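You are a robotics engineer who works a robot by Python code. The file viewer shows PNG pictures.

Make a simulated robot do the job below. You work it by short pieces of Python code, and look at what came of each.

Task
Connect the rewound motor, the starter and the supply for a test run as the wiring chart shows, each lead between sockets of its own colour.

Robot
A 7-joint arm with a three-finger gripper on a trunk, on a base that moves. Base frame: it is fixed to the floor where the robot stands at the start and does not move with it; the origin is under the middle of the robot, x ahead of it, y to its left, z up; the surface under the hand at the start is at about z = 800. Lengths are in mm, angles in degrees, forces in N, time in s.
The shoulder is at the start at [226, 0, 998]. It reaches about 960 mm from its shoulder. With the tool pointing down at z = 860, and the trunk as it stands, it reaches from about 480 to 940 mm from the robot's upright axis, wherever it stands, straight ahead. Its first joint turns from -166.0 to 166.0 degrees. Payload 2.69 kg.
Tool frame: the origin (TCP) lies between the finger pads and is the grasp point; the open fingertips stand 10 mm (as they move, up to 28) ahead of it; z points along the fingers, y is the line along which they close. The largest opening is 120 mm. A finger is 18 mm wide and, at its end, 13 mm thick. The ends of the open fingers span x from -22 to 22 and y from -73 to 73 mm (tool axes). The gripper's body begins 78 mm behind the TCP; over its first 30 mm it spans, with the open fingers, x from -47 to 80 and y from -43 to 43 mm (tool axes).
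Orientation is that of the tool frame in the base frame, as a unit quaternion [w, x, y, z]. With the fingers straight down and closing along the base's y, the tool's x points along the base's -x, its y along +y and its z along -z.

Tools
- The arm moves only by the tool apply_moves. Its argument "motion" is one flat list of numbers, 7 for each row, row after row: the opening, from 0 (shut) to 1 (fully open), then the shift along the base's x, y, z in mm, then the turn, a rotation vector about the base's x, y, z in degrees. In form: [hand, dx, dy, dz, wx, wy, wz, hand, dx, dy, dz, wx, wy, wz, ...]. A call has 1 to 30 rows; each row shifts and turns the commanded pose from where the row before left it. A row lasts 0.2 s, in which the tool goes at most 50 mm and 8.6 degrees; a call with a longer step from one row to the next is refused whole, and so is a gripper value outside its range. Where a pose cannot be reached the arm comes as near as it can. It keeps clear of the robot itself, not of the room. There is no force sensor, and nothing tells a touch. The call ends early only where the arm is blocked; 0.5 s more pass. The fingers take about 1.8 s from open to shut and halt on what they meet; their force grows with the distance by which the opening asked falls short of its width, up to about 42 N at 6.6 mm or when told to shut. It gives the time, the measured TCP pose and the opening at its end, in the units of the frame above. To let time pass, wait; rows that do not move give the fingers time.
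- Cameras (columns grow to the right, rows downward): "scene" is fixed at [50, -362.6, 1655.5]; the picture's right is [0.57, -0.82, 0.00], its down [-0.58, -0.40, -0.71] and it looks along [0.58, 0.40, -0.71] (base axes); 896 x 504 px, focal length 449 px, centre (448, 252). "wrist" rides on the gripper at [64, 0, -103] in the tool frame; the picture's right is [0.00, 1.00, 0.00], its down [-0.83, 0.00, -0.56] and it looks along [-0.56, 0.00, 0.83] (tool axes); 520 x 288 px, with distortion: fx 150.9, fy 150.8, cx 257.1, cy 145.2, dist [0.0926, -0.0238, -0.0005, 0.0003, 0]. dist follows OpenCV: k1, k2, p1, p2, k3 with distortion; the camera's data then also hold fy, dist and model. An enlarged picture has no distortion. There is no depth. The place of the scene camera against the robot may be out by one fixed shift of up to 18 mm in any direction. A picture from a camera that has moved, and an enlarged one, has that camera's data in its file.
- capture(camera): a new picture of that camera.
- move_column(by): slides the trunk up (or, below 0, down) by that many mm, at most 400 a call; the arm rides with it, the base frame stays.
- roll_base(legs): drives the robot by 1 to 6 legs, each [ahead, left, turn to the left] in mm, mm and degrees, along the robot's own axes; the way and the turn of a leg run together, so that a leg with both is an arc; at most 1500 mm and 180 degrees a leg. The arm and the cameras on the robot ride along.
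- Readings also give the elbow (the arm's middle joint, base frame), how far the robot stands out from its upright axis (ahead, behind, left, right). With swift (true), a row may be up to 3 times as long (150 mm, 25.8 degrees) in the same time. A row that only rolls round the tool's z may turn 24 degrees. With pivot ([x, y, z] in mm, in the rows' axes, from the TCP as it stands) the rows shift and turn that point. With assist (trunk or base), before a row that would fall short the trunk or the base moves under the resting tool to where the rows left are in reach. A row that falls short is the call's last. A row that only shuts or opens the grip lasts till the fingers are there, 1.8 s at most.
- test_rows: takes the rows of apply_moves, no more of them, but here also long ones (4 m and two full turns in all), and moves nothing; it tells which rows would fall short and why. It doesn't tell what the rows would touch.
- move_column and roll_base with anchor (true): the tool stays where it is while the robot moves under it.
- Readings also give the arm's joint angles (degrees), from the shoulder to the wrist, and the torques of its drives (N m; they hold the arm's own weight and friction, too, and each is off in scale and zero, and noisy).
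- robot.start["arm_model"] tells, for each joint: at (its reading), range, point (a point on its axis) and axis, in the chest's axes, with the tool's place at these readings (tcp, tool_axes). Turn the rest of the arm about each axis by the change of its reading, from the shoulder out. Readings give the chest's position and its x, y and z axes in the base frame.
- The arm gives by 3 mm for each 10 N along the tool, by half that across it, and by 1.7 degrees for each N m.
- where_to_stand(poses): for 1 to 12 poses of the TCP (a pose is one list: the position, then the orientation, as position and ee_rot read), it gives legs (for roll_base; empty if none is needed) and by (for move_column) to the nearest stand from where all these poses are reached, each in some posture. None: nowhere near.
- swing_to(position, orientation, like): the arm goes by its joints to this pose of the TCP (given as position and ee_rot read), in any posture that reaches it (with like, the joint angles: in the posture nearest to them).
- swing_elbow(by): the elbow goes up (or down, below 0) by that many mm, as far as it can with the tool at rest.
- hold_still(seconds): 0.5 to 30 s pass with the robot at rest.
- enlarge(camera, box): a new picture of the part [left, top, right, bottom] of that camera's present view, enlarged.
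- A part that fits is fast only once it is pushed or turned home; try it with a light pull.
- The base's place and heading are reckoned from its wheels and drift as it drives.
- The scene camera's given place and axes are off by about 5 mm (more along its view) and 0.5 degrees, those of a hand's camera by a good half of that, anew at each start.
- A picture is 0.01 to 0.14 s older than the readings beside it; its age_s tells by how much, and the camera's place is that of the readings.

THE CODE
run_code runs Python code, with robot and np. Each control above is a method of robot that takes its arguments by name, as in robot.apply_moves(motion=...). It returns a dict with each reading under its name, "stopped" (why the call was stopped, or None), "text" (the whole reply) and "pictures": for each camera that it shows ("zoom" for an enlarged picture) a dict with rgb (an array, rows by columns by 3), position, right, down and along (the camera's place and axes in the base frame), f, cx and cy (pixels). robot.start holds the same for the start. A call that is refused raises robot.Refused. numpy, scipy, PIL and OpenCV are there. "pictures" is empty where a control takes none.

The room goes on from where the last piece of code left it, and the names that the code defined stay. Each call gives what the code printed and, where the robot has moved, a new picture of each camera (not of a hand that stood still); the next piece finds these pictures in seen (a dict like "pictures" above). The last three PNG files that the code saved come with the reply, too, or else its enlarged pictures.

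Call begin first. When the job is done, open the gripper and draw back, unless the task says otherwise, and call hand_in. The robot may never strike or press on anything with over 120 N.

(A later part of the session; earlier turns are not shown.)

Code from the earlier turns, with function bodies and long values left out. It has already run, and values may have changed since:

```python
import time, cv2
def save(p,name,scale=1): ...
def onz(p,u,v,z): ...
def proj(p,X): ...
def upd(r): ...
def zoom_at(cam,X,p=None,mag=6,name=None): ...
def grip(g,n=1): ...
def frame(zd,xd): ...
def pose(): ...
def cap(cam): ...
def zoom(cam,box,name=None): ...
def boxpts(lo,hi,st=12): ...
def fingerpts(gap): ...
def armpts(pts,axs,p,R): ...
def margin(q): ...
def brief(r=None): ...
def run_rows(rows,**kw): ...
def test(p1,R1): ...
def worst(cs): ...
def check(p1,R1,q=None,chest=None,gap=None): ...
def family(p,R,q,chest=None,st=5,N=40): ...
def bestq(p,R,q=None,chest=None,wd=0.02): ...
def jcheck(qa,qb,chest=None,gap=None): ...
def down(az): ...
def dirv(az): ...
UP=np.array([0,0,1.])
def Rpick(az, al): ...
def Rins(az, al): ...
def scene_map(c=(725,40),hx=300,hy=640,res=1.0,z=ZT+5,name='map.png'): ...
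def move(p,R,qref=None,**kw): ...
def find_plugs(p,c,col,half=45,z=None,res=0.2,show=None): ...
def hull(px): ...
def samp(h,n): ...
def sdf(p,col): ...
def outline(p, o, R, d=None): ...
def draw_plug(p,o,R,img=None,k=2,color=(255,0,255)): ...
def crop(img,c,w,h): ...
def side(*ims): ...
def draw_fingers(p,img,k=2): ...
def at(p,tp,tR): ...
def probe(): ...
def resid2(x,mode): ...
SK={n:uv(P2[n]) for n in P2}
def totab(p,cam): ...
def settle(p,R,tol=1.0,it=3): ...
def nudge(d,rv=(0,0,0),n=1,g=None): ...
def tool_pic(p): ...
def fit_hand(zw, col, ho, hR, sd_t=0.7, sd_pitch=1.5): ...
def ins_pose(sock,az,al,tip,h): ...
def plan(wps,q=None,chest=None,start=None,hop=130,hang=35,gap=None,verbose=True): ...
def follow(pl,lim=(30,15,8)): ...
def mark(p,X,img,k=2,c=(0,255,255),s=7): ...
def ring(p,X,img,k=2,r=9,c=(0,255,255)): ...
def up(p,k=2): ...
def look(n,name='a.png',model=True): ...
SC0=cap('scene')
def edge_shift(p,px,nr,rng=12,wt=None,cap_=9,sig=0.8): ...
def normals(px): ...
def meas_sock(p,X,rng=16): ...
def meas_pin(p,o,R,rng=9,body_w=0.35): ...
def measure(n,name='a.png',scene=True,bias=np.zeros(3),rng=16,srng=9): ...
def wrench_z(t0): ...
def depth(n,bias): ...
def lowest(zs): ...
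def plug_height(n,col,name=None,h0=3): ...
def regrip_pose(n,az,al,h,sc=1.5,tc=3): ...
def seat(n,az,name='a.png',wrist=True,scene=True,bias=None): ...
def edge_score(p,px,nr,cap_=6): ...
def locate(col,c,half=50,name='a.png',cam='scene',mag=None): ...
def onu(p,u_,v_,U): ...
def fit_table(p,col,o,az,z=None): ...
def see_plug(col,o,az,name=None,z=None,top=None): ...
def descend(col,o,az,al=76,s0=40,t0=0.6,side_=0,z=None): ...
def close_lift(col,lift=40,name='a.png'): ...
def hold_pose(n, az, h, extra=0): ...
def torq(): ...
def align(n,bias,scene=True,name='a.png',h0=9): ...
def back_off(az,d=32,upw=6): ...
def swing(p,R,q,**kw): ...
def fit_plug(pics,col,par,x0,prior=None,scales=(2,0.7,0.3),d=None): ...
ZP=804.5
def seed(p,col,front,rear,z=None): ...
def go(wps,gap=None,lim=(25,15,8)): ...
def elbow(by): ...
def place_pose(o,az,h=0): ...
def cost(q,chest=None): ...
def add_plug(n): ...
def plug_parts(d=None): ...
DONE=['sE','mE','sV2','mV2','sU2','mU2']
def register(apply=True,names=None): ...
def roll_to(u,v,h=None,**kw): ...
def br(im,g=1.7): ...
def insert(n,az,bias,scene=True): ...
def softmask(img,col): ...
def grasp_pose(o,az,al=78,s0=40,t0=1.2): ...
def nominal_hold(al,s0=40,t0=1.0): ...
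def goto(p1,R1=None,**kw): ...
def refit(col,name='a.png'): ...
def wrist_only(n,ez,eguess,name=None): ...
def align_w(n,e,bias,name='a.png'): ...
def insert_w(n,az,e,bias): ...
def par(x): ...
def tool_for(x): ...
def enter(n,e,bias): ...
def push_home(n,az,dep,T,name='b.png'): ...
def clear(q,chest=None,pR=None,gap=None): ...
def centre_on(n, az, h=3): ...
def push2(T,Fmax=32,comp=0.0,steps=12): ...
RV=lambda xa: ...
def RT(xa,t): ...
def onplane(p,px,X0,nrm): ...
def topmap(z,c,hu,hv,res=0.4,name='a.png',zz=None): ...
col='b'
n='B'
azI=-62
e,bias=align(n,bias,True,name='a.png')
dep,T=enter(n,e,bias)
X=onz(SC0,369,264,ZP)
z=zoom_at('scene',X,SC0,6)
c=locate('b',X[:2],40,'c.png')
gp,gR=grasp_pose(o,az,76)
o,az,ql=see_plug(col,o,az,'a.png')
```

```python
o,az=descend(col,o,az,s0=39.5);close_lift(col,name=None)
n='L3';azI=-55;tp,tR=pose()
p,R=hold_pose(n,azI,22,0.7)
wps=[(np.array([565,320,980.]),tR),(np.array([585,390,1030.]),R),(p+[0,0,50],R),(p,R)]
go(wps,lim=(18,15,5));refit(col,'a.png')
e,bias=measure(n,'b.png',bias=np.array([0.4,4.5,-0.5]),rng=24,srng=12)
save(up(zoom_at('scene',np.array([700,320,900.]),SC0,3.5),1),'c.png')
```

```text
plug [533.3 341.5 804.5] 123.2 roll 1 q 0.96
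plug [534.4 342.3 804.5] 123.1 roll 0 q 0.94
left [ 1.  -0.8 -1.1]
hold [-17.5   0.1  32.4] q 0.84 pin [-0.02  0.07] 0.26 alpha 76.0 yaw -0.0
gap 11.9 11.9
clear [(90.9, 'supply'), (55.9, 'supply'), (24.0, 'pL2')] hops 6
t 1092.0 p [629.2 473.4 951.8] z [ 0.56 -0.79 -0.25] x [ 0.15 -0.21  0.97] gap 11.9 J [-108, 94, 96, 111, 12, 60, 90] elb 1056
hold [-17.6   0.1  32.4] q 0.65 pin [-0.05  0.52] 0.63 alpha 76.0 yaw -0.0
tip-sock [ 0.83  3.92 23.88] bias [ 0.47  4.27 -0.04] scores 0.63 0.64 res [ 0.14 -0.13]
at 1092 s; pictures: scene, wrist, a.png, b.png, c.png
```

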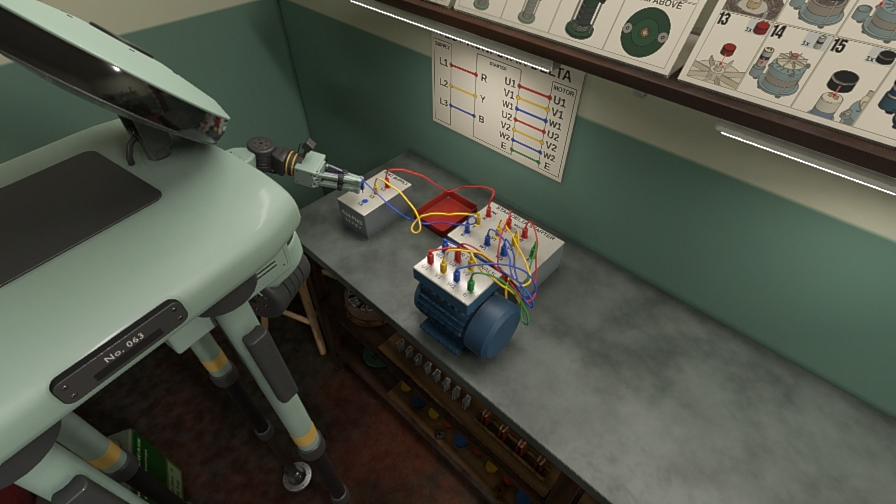

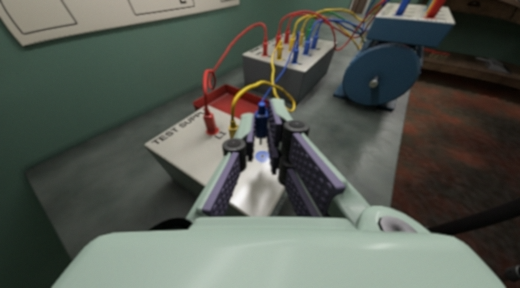

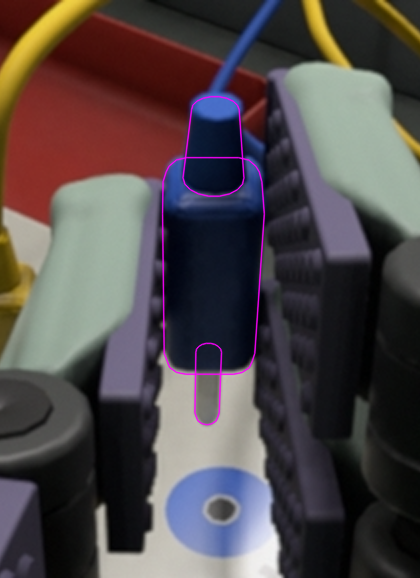

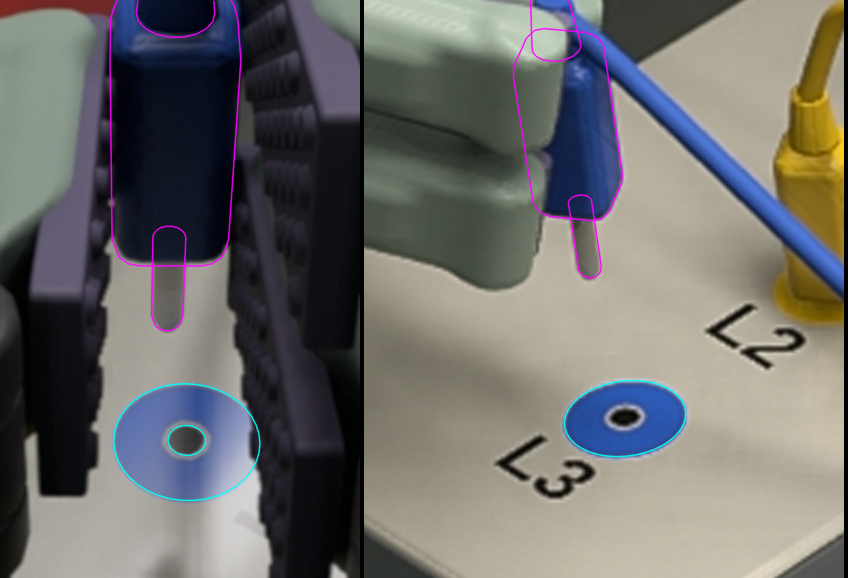

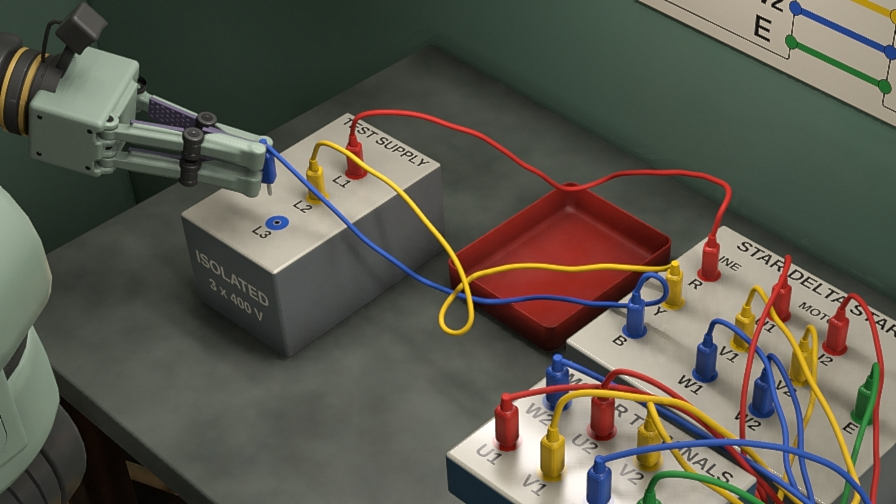

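```python
e,bias=align(n,bias,True,name='a.png')
dep,T=enter(n,e,bias)
push_home(n,azI,dep,T,'c.png')
back_off(azI);seat(n,azI,'b.png')
```

```text
tip-sock [ 0.8   3.93 23.92] bias [ 0.44  4.28 -0.01] scores 0.67 0.64 res [ 0.14 -0.13]
tip-sock [0.39 0.6  8.49] bias [ 1.16  3.21 -0.55] scores 0.54 0.62 res [ 0.03 -0.07]
tip-sock [-0.43 -0.1   5.3 ] bias [ 0.85  5.05 -0.22] scores 0.52 0.52 res [-0.02  0.06]
enter (cmd,depth,N) [(3.5, 3.2, 2.7), (6.0, 3.9, 4.4), (8.5, 7.6, 3.8), (11.0, 9.4, 7.5)] dmax 9.2
regrip [ 4.5 -6.5  5.8] gap 11.9 push (cmd,moved,N) [(2.5, 0.1, 5.2), (5.0, 1.2, 10.6), (7.5, 3.3, 8.7), (10.0, 4.8, 11.8), (12.5, 4.9, 17.8), (15.0, 5.0, 25.5), (17.5, 5.1, 30.8)]
L3 scene h -0.5 0.55 ring [0.  0.4] 0.83
L3 wrist h 0.0 0.55 ring [ 15.6 -13.2] 0.73
at 1107 s; pictures: scene, wrist, a.png, c.png, b.png
```

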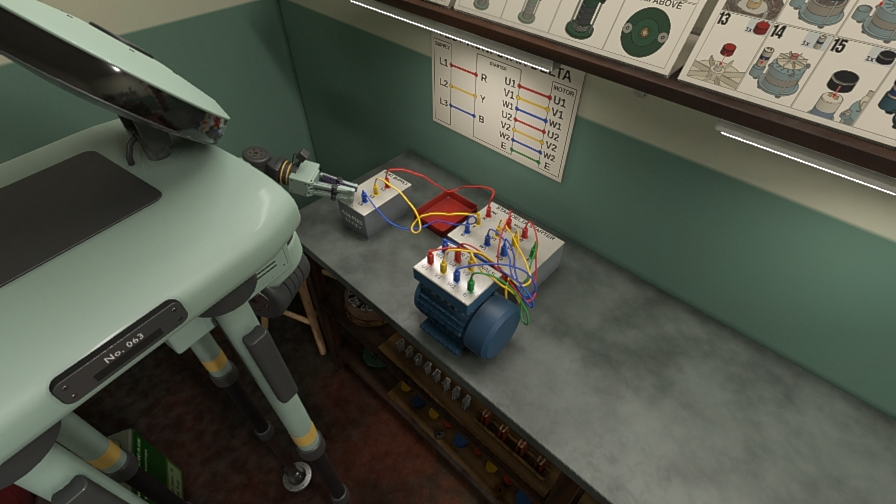

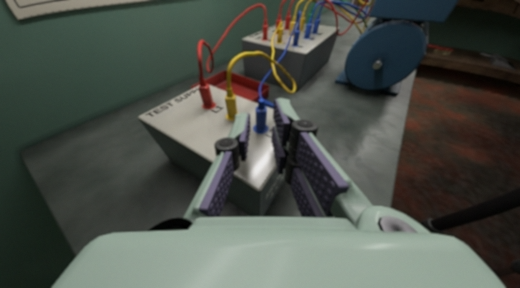

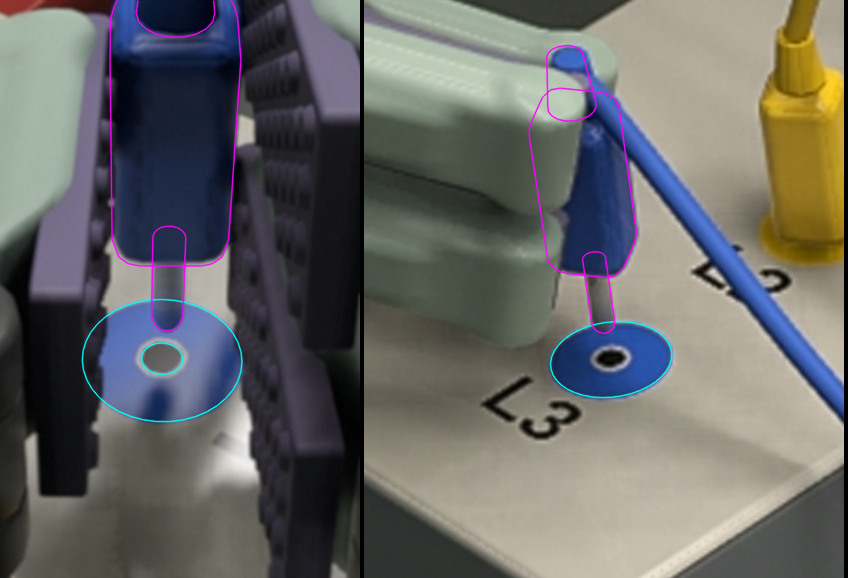

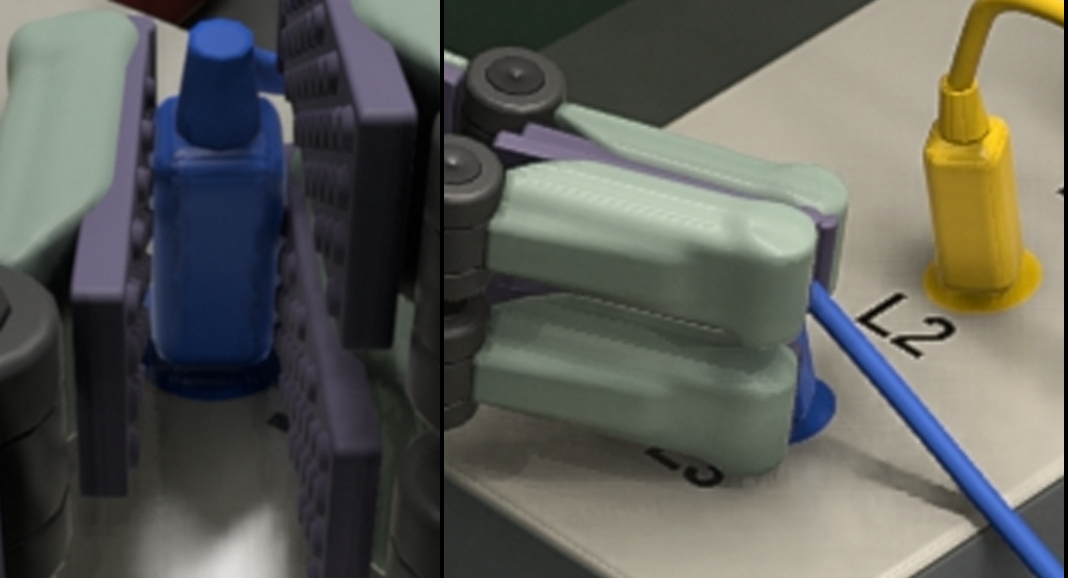

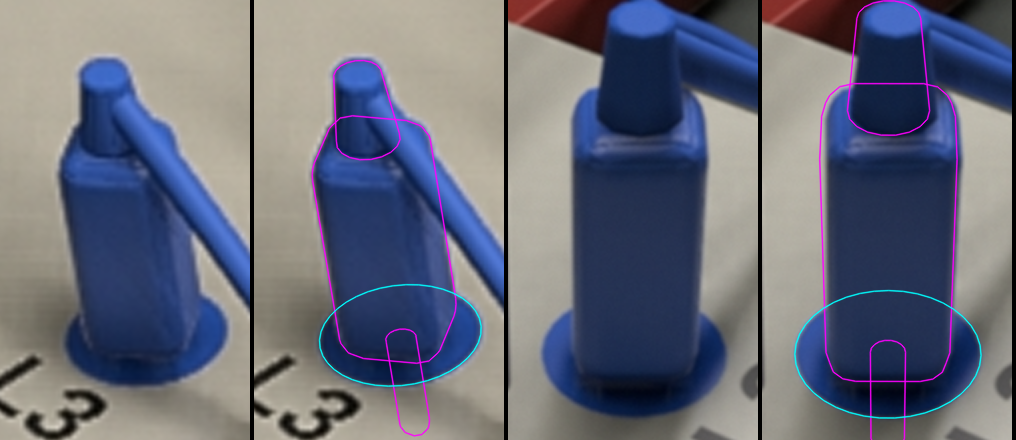

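```python
add_plug(n);DONE.append(n)
nudge([-20,28,60],n=3)
go([(np.array([560,540,1120.]),pose()[1])],lim=(25,15,8));grip(1.0,3)
upd(robot.hold_still(seconds=3))
save(up(zoom('scene',[420,30,600,190]),1),'a.png')
save(up(zoom_at('scene',np.array([785,90,905.]),SC0,6),2),'b.png')
save(up(zoom_at('scene',np.array([567,55,985.]),SC0,6),2),'c.png')
```

```text
clear [(186.4, 'supply'), (151.3, 'supply'), (78.7, 'pL3')] hops 2
t 1109.7 p [ 560.5  540.3 1122.9] z [ 0.56 -0.79 -0.25] x [ 0.15 -0.21  0.97] gap 20.9 J [-116, 108, 84, 99, -3, 80, 84] elb 1153
at 1115 s; pictures: scene, wrist, a.png, b.png, c.png
```

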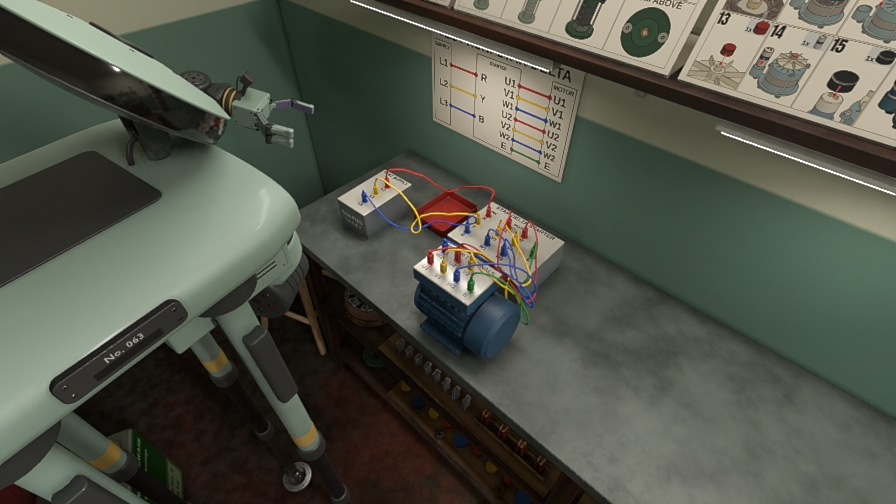

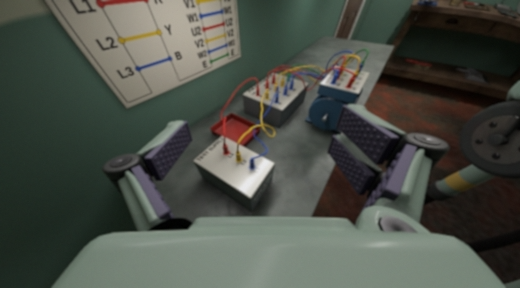

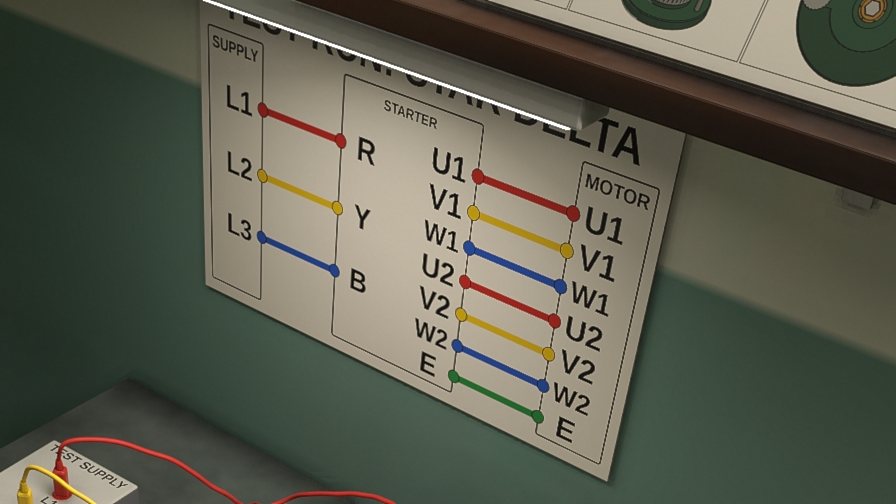

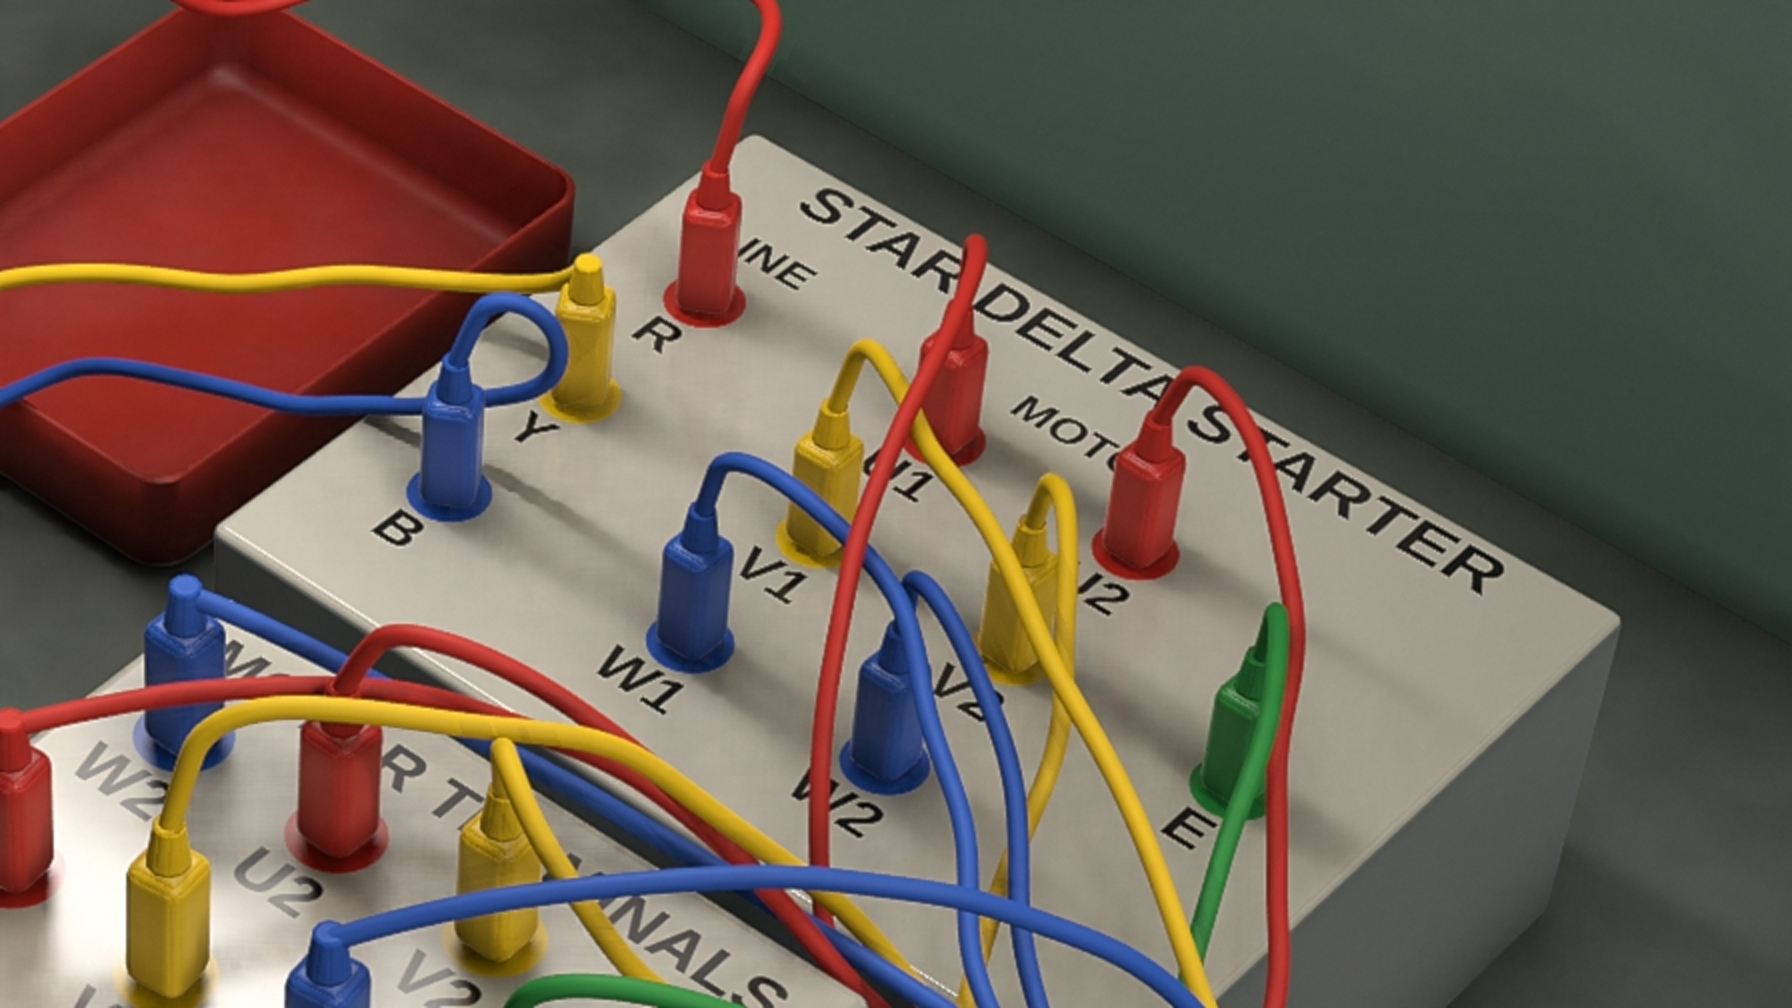

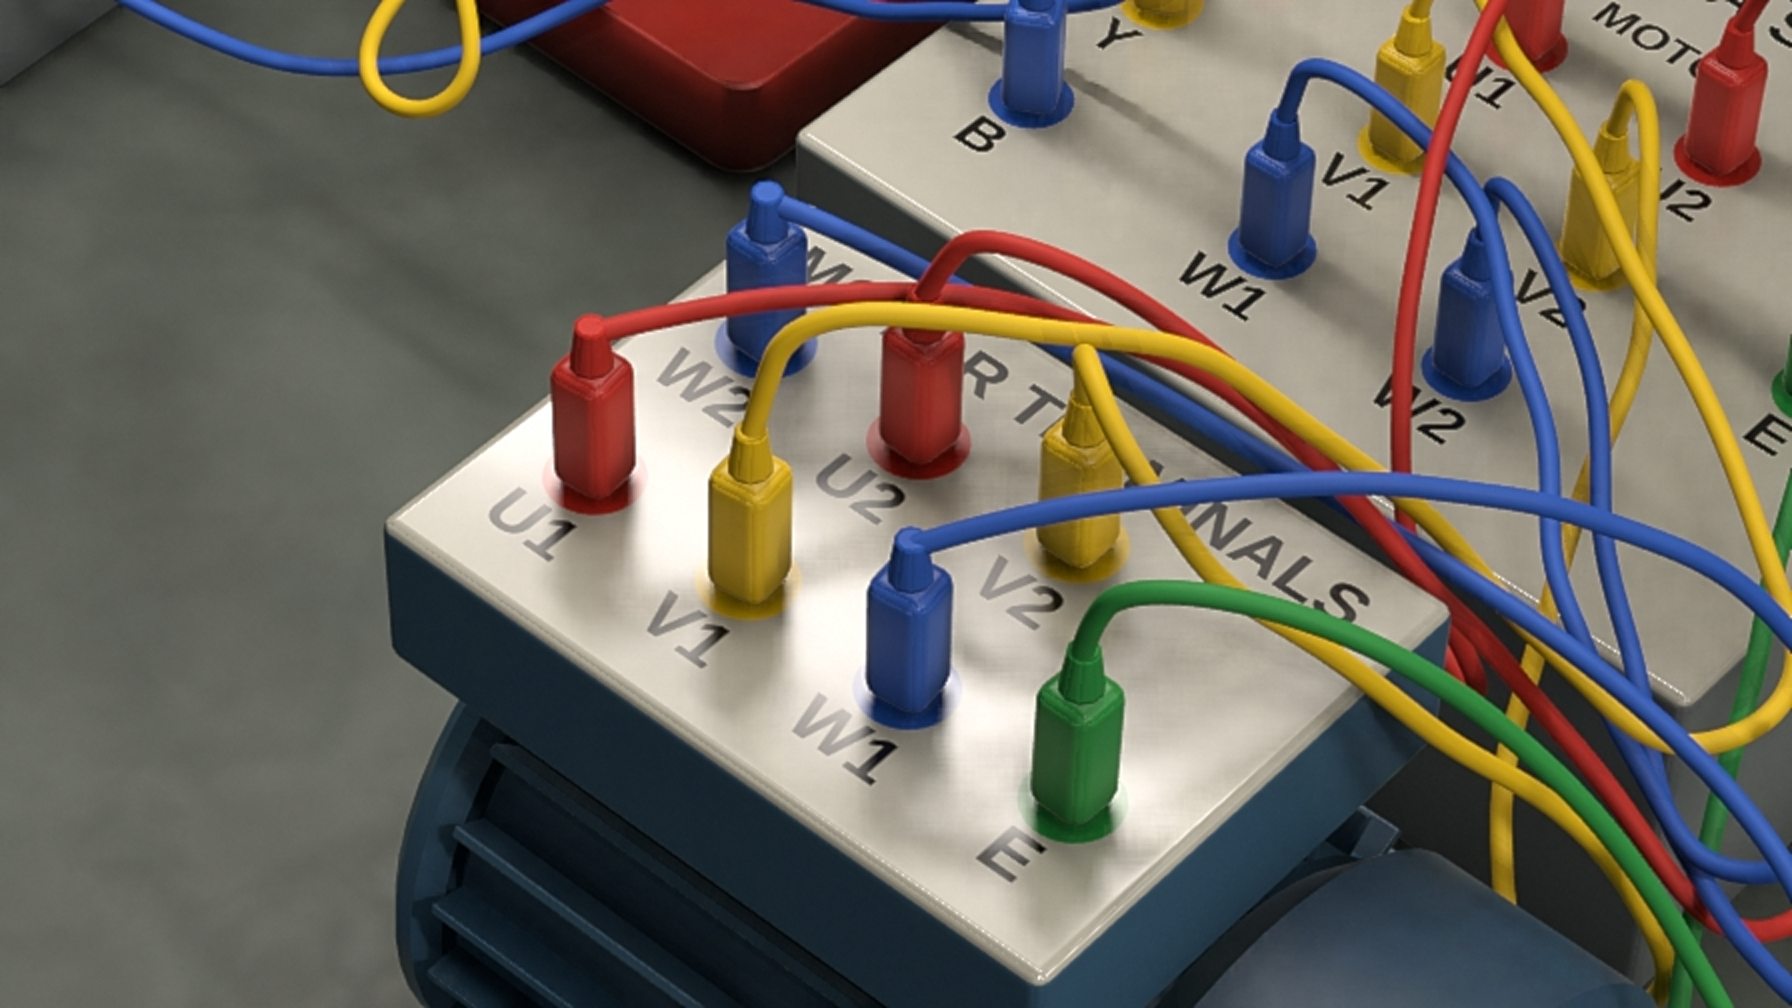

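```python
tiles=[];body,cone,pin=plug_parts()
for n in ['L1','L2','L3','R','Y','B','sU1','sV1','sW1','sU2','sV2','sW2','sE','mU1','mV1','mW1','mU2','mV2','mW2','mE']:
    X=SK[n];p=zoom_at('scene',X+[0,0,18],SC0,6);best=[]
    for az in range(-90,0,5):
        Rp=frame(dirv(az),[0,0,-1])
        for h in np.arange(-1.5,5,0.5):
            hb=hull(proj(p,body@Rp.T+X+UP*h));hc=hull(proj(p,cone@Rp.T+X+UP*h)).astype(np.float32);b=samp(hb,120);nb=normals(b)
            mm=np.array([cv2.pointPolygonTest(hc,(float(q[0]),float(q[1])),True)<-1 for q in b])
            best.append((edge_score(p,b[mm],nb[mm]),h,az))
    sc,h,az=max(best);print(n,'h',h,'az',az,round(sc,2))
    t=crop(up(p,3),proj(p,X+[0,0,14])*3,170,300).copy();cv2.putText(t,n,(4,18),0,0.6,(255,0,255),2);tiles.append(t)
H=min(t.shape[0] for t in tiles);W=min(t.shape[1] for t in tiles)
save(np.vstack([np.hstack([t[:H,:W] for t in tiles[i:i+10]]) for i in (0,10)]),'a.png')
s0=robot.start['pictures']['scene']['rgb'];s1=cap('scene')['rgb']
save(np.hstack([cv2.resize(s[140:370,290:580],None,fx=3,fy=3,interpolation=cv2.INTER_CUBIC) for s in (s0,s1)]),'b.png')
save(up(zoom('scene',[430,215,570,345]),2),'c.png')
```

```text
L1 h -1.0 az -60 0.51
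L2 h -1.0 az -50 0.62
L3 h -0.5 az -50 0.57
R h 0.0 az -55 0.68
Y h 0.5 az -50 0.48
B h 0.0 az -55 0.55
sU1 h -0.5 az -85 0.65
sV1 h -1.0 az -15 0.56
sW1 h -0.5 az -90 0.73
sU2 h -1.0 az -85 0.65
sV2 h -1.0 az -10 0.43
sW2 h 0.0 az -90 0.56
sE h -1.5 az -50 0.5
mU1 h -0.5 az -80 0.77
mV1 h 0.0 az -80 0.77
mW1 h 0.0 az -80 0.8
mU2 h -0.5 az -90 0.69
mV2 h -0.5 az -80 0.4
mW2 h 0.0 az -10 0.35
mE h 0.0 az -90 0.75
at 1115 s; pictures: a.png, b.png, c.png
```

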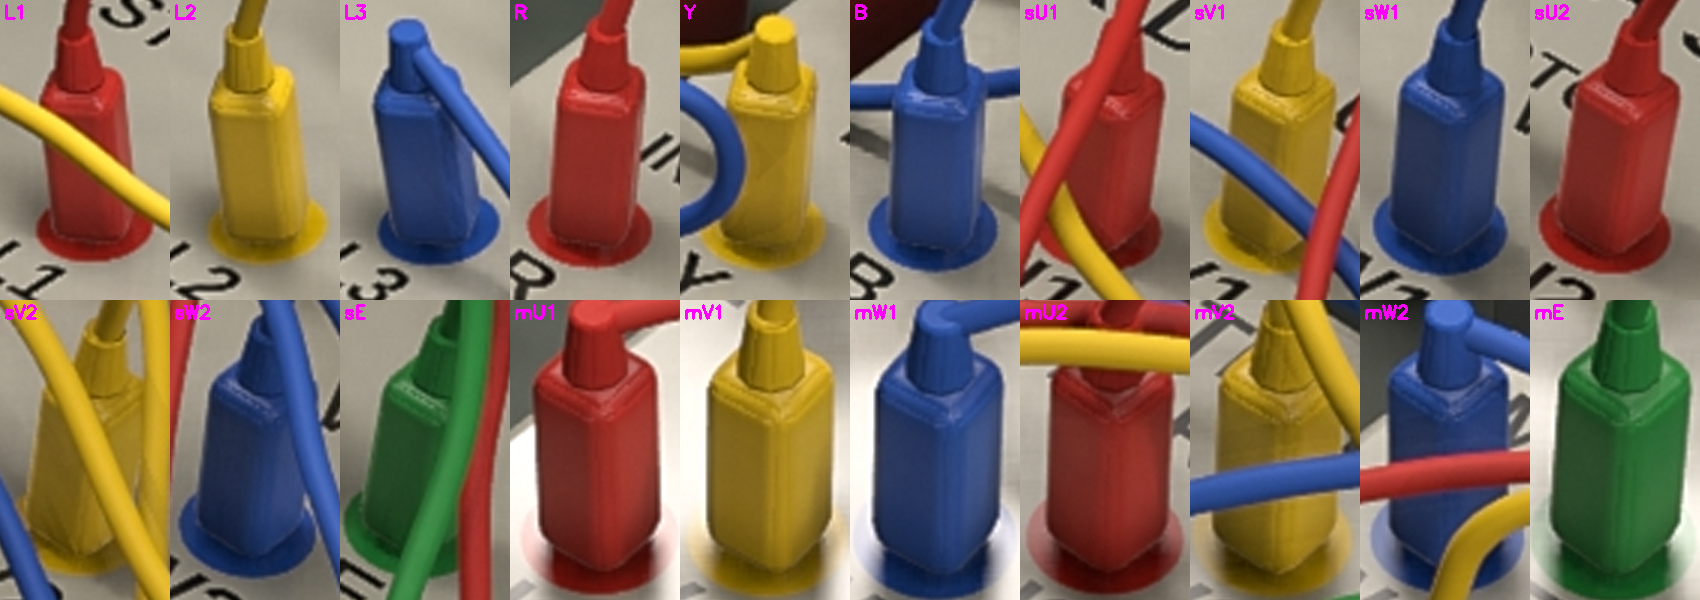

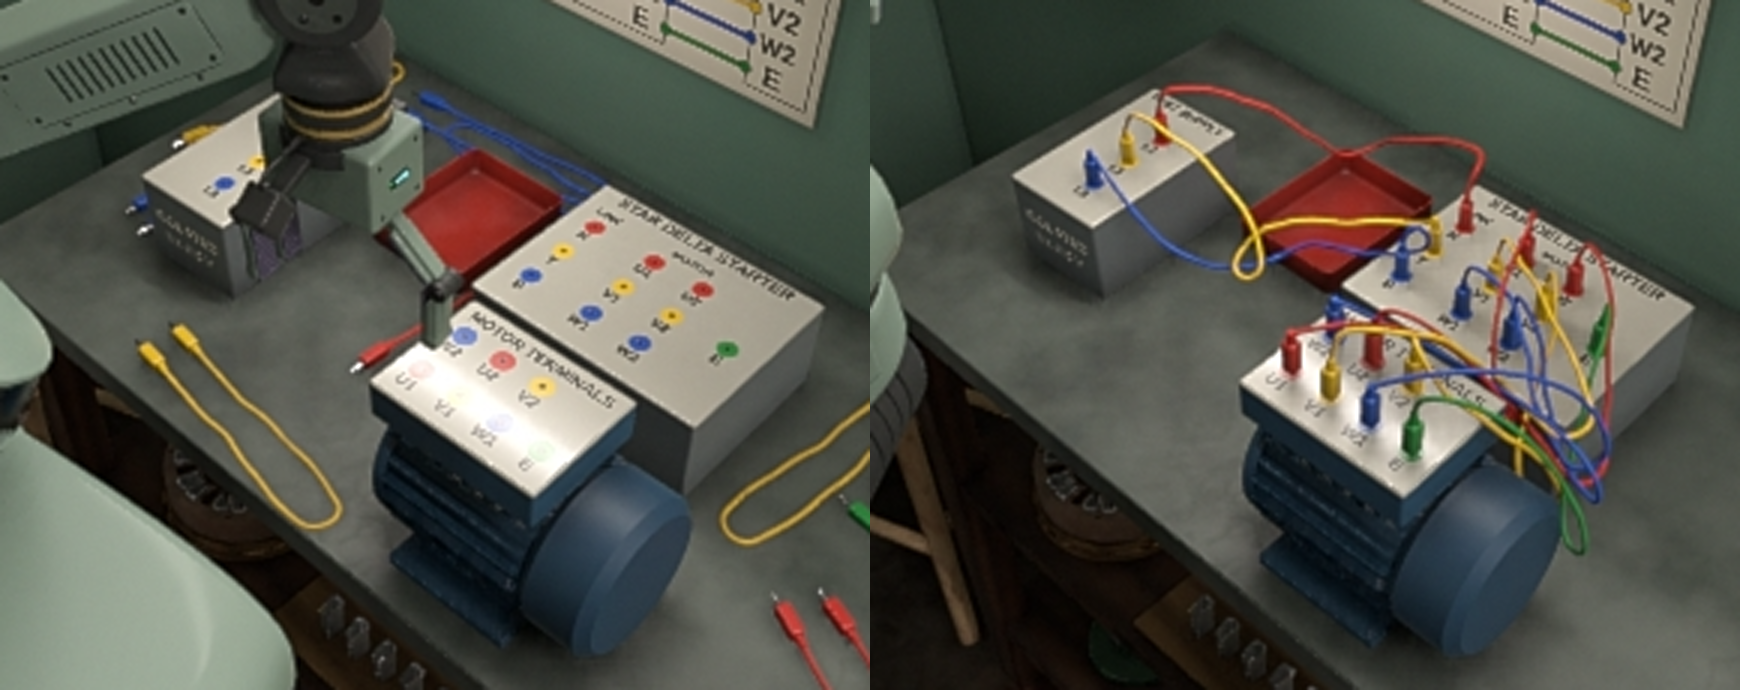

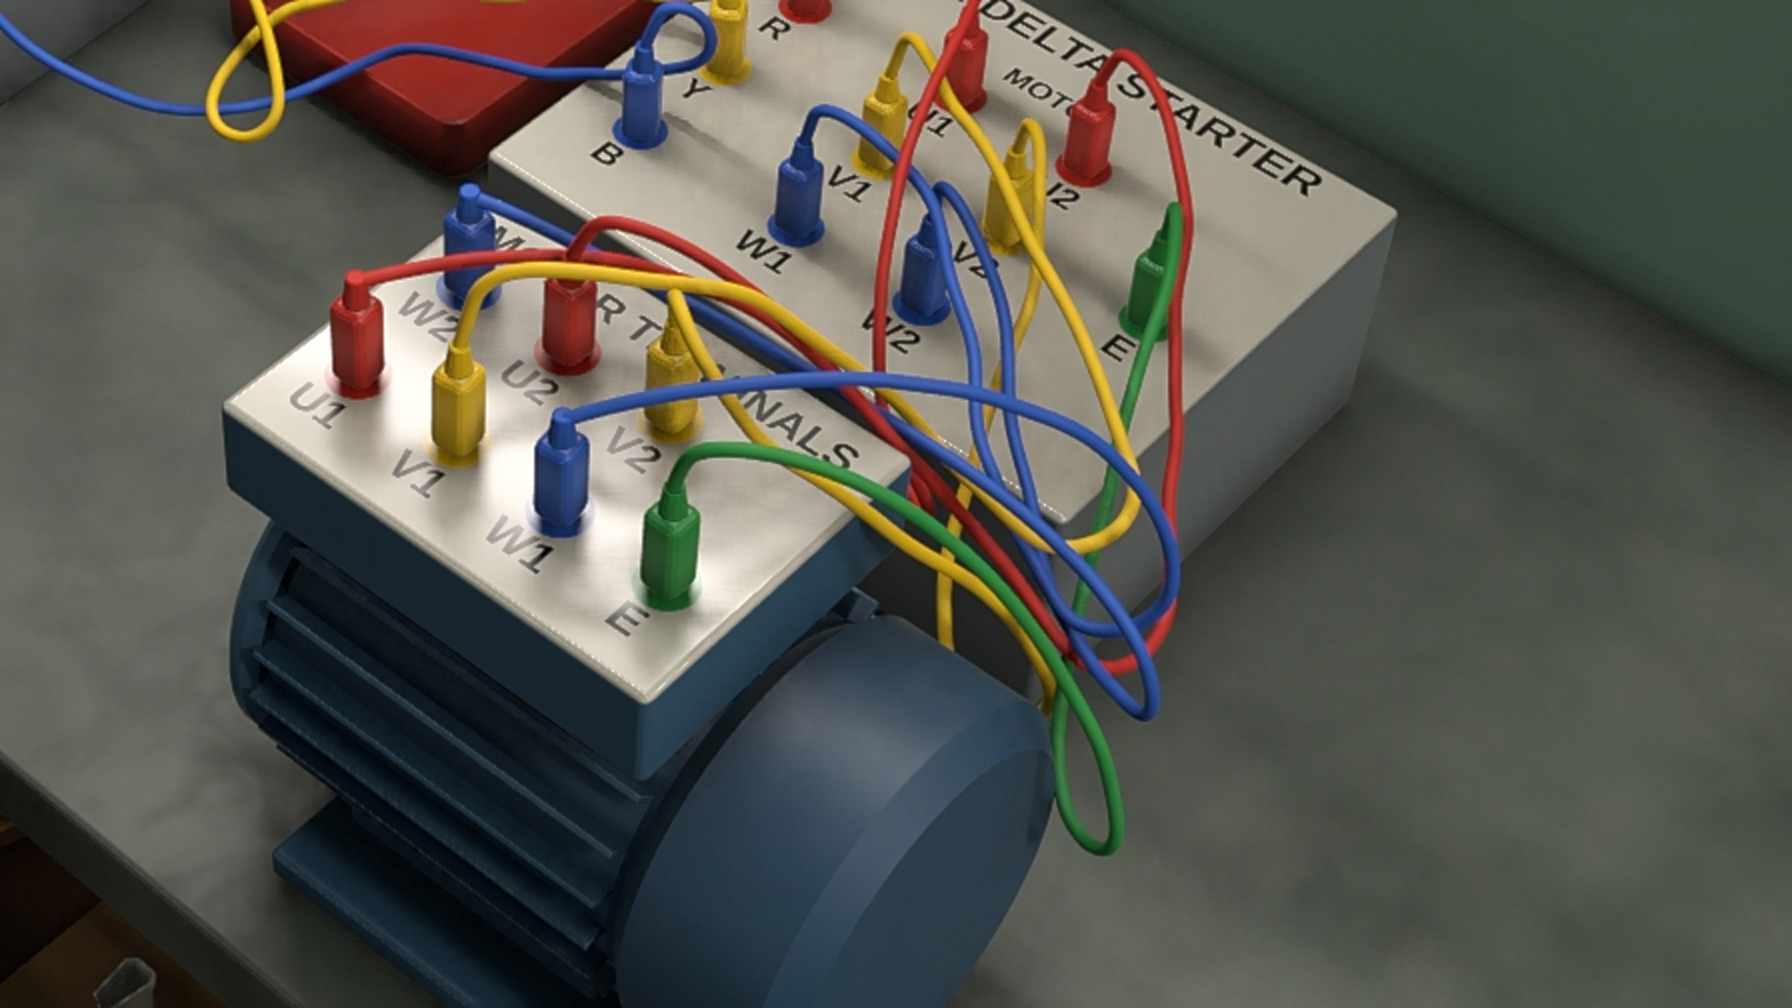

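Request:
hand_in()

```text
Handed in.
```

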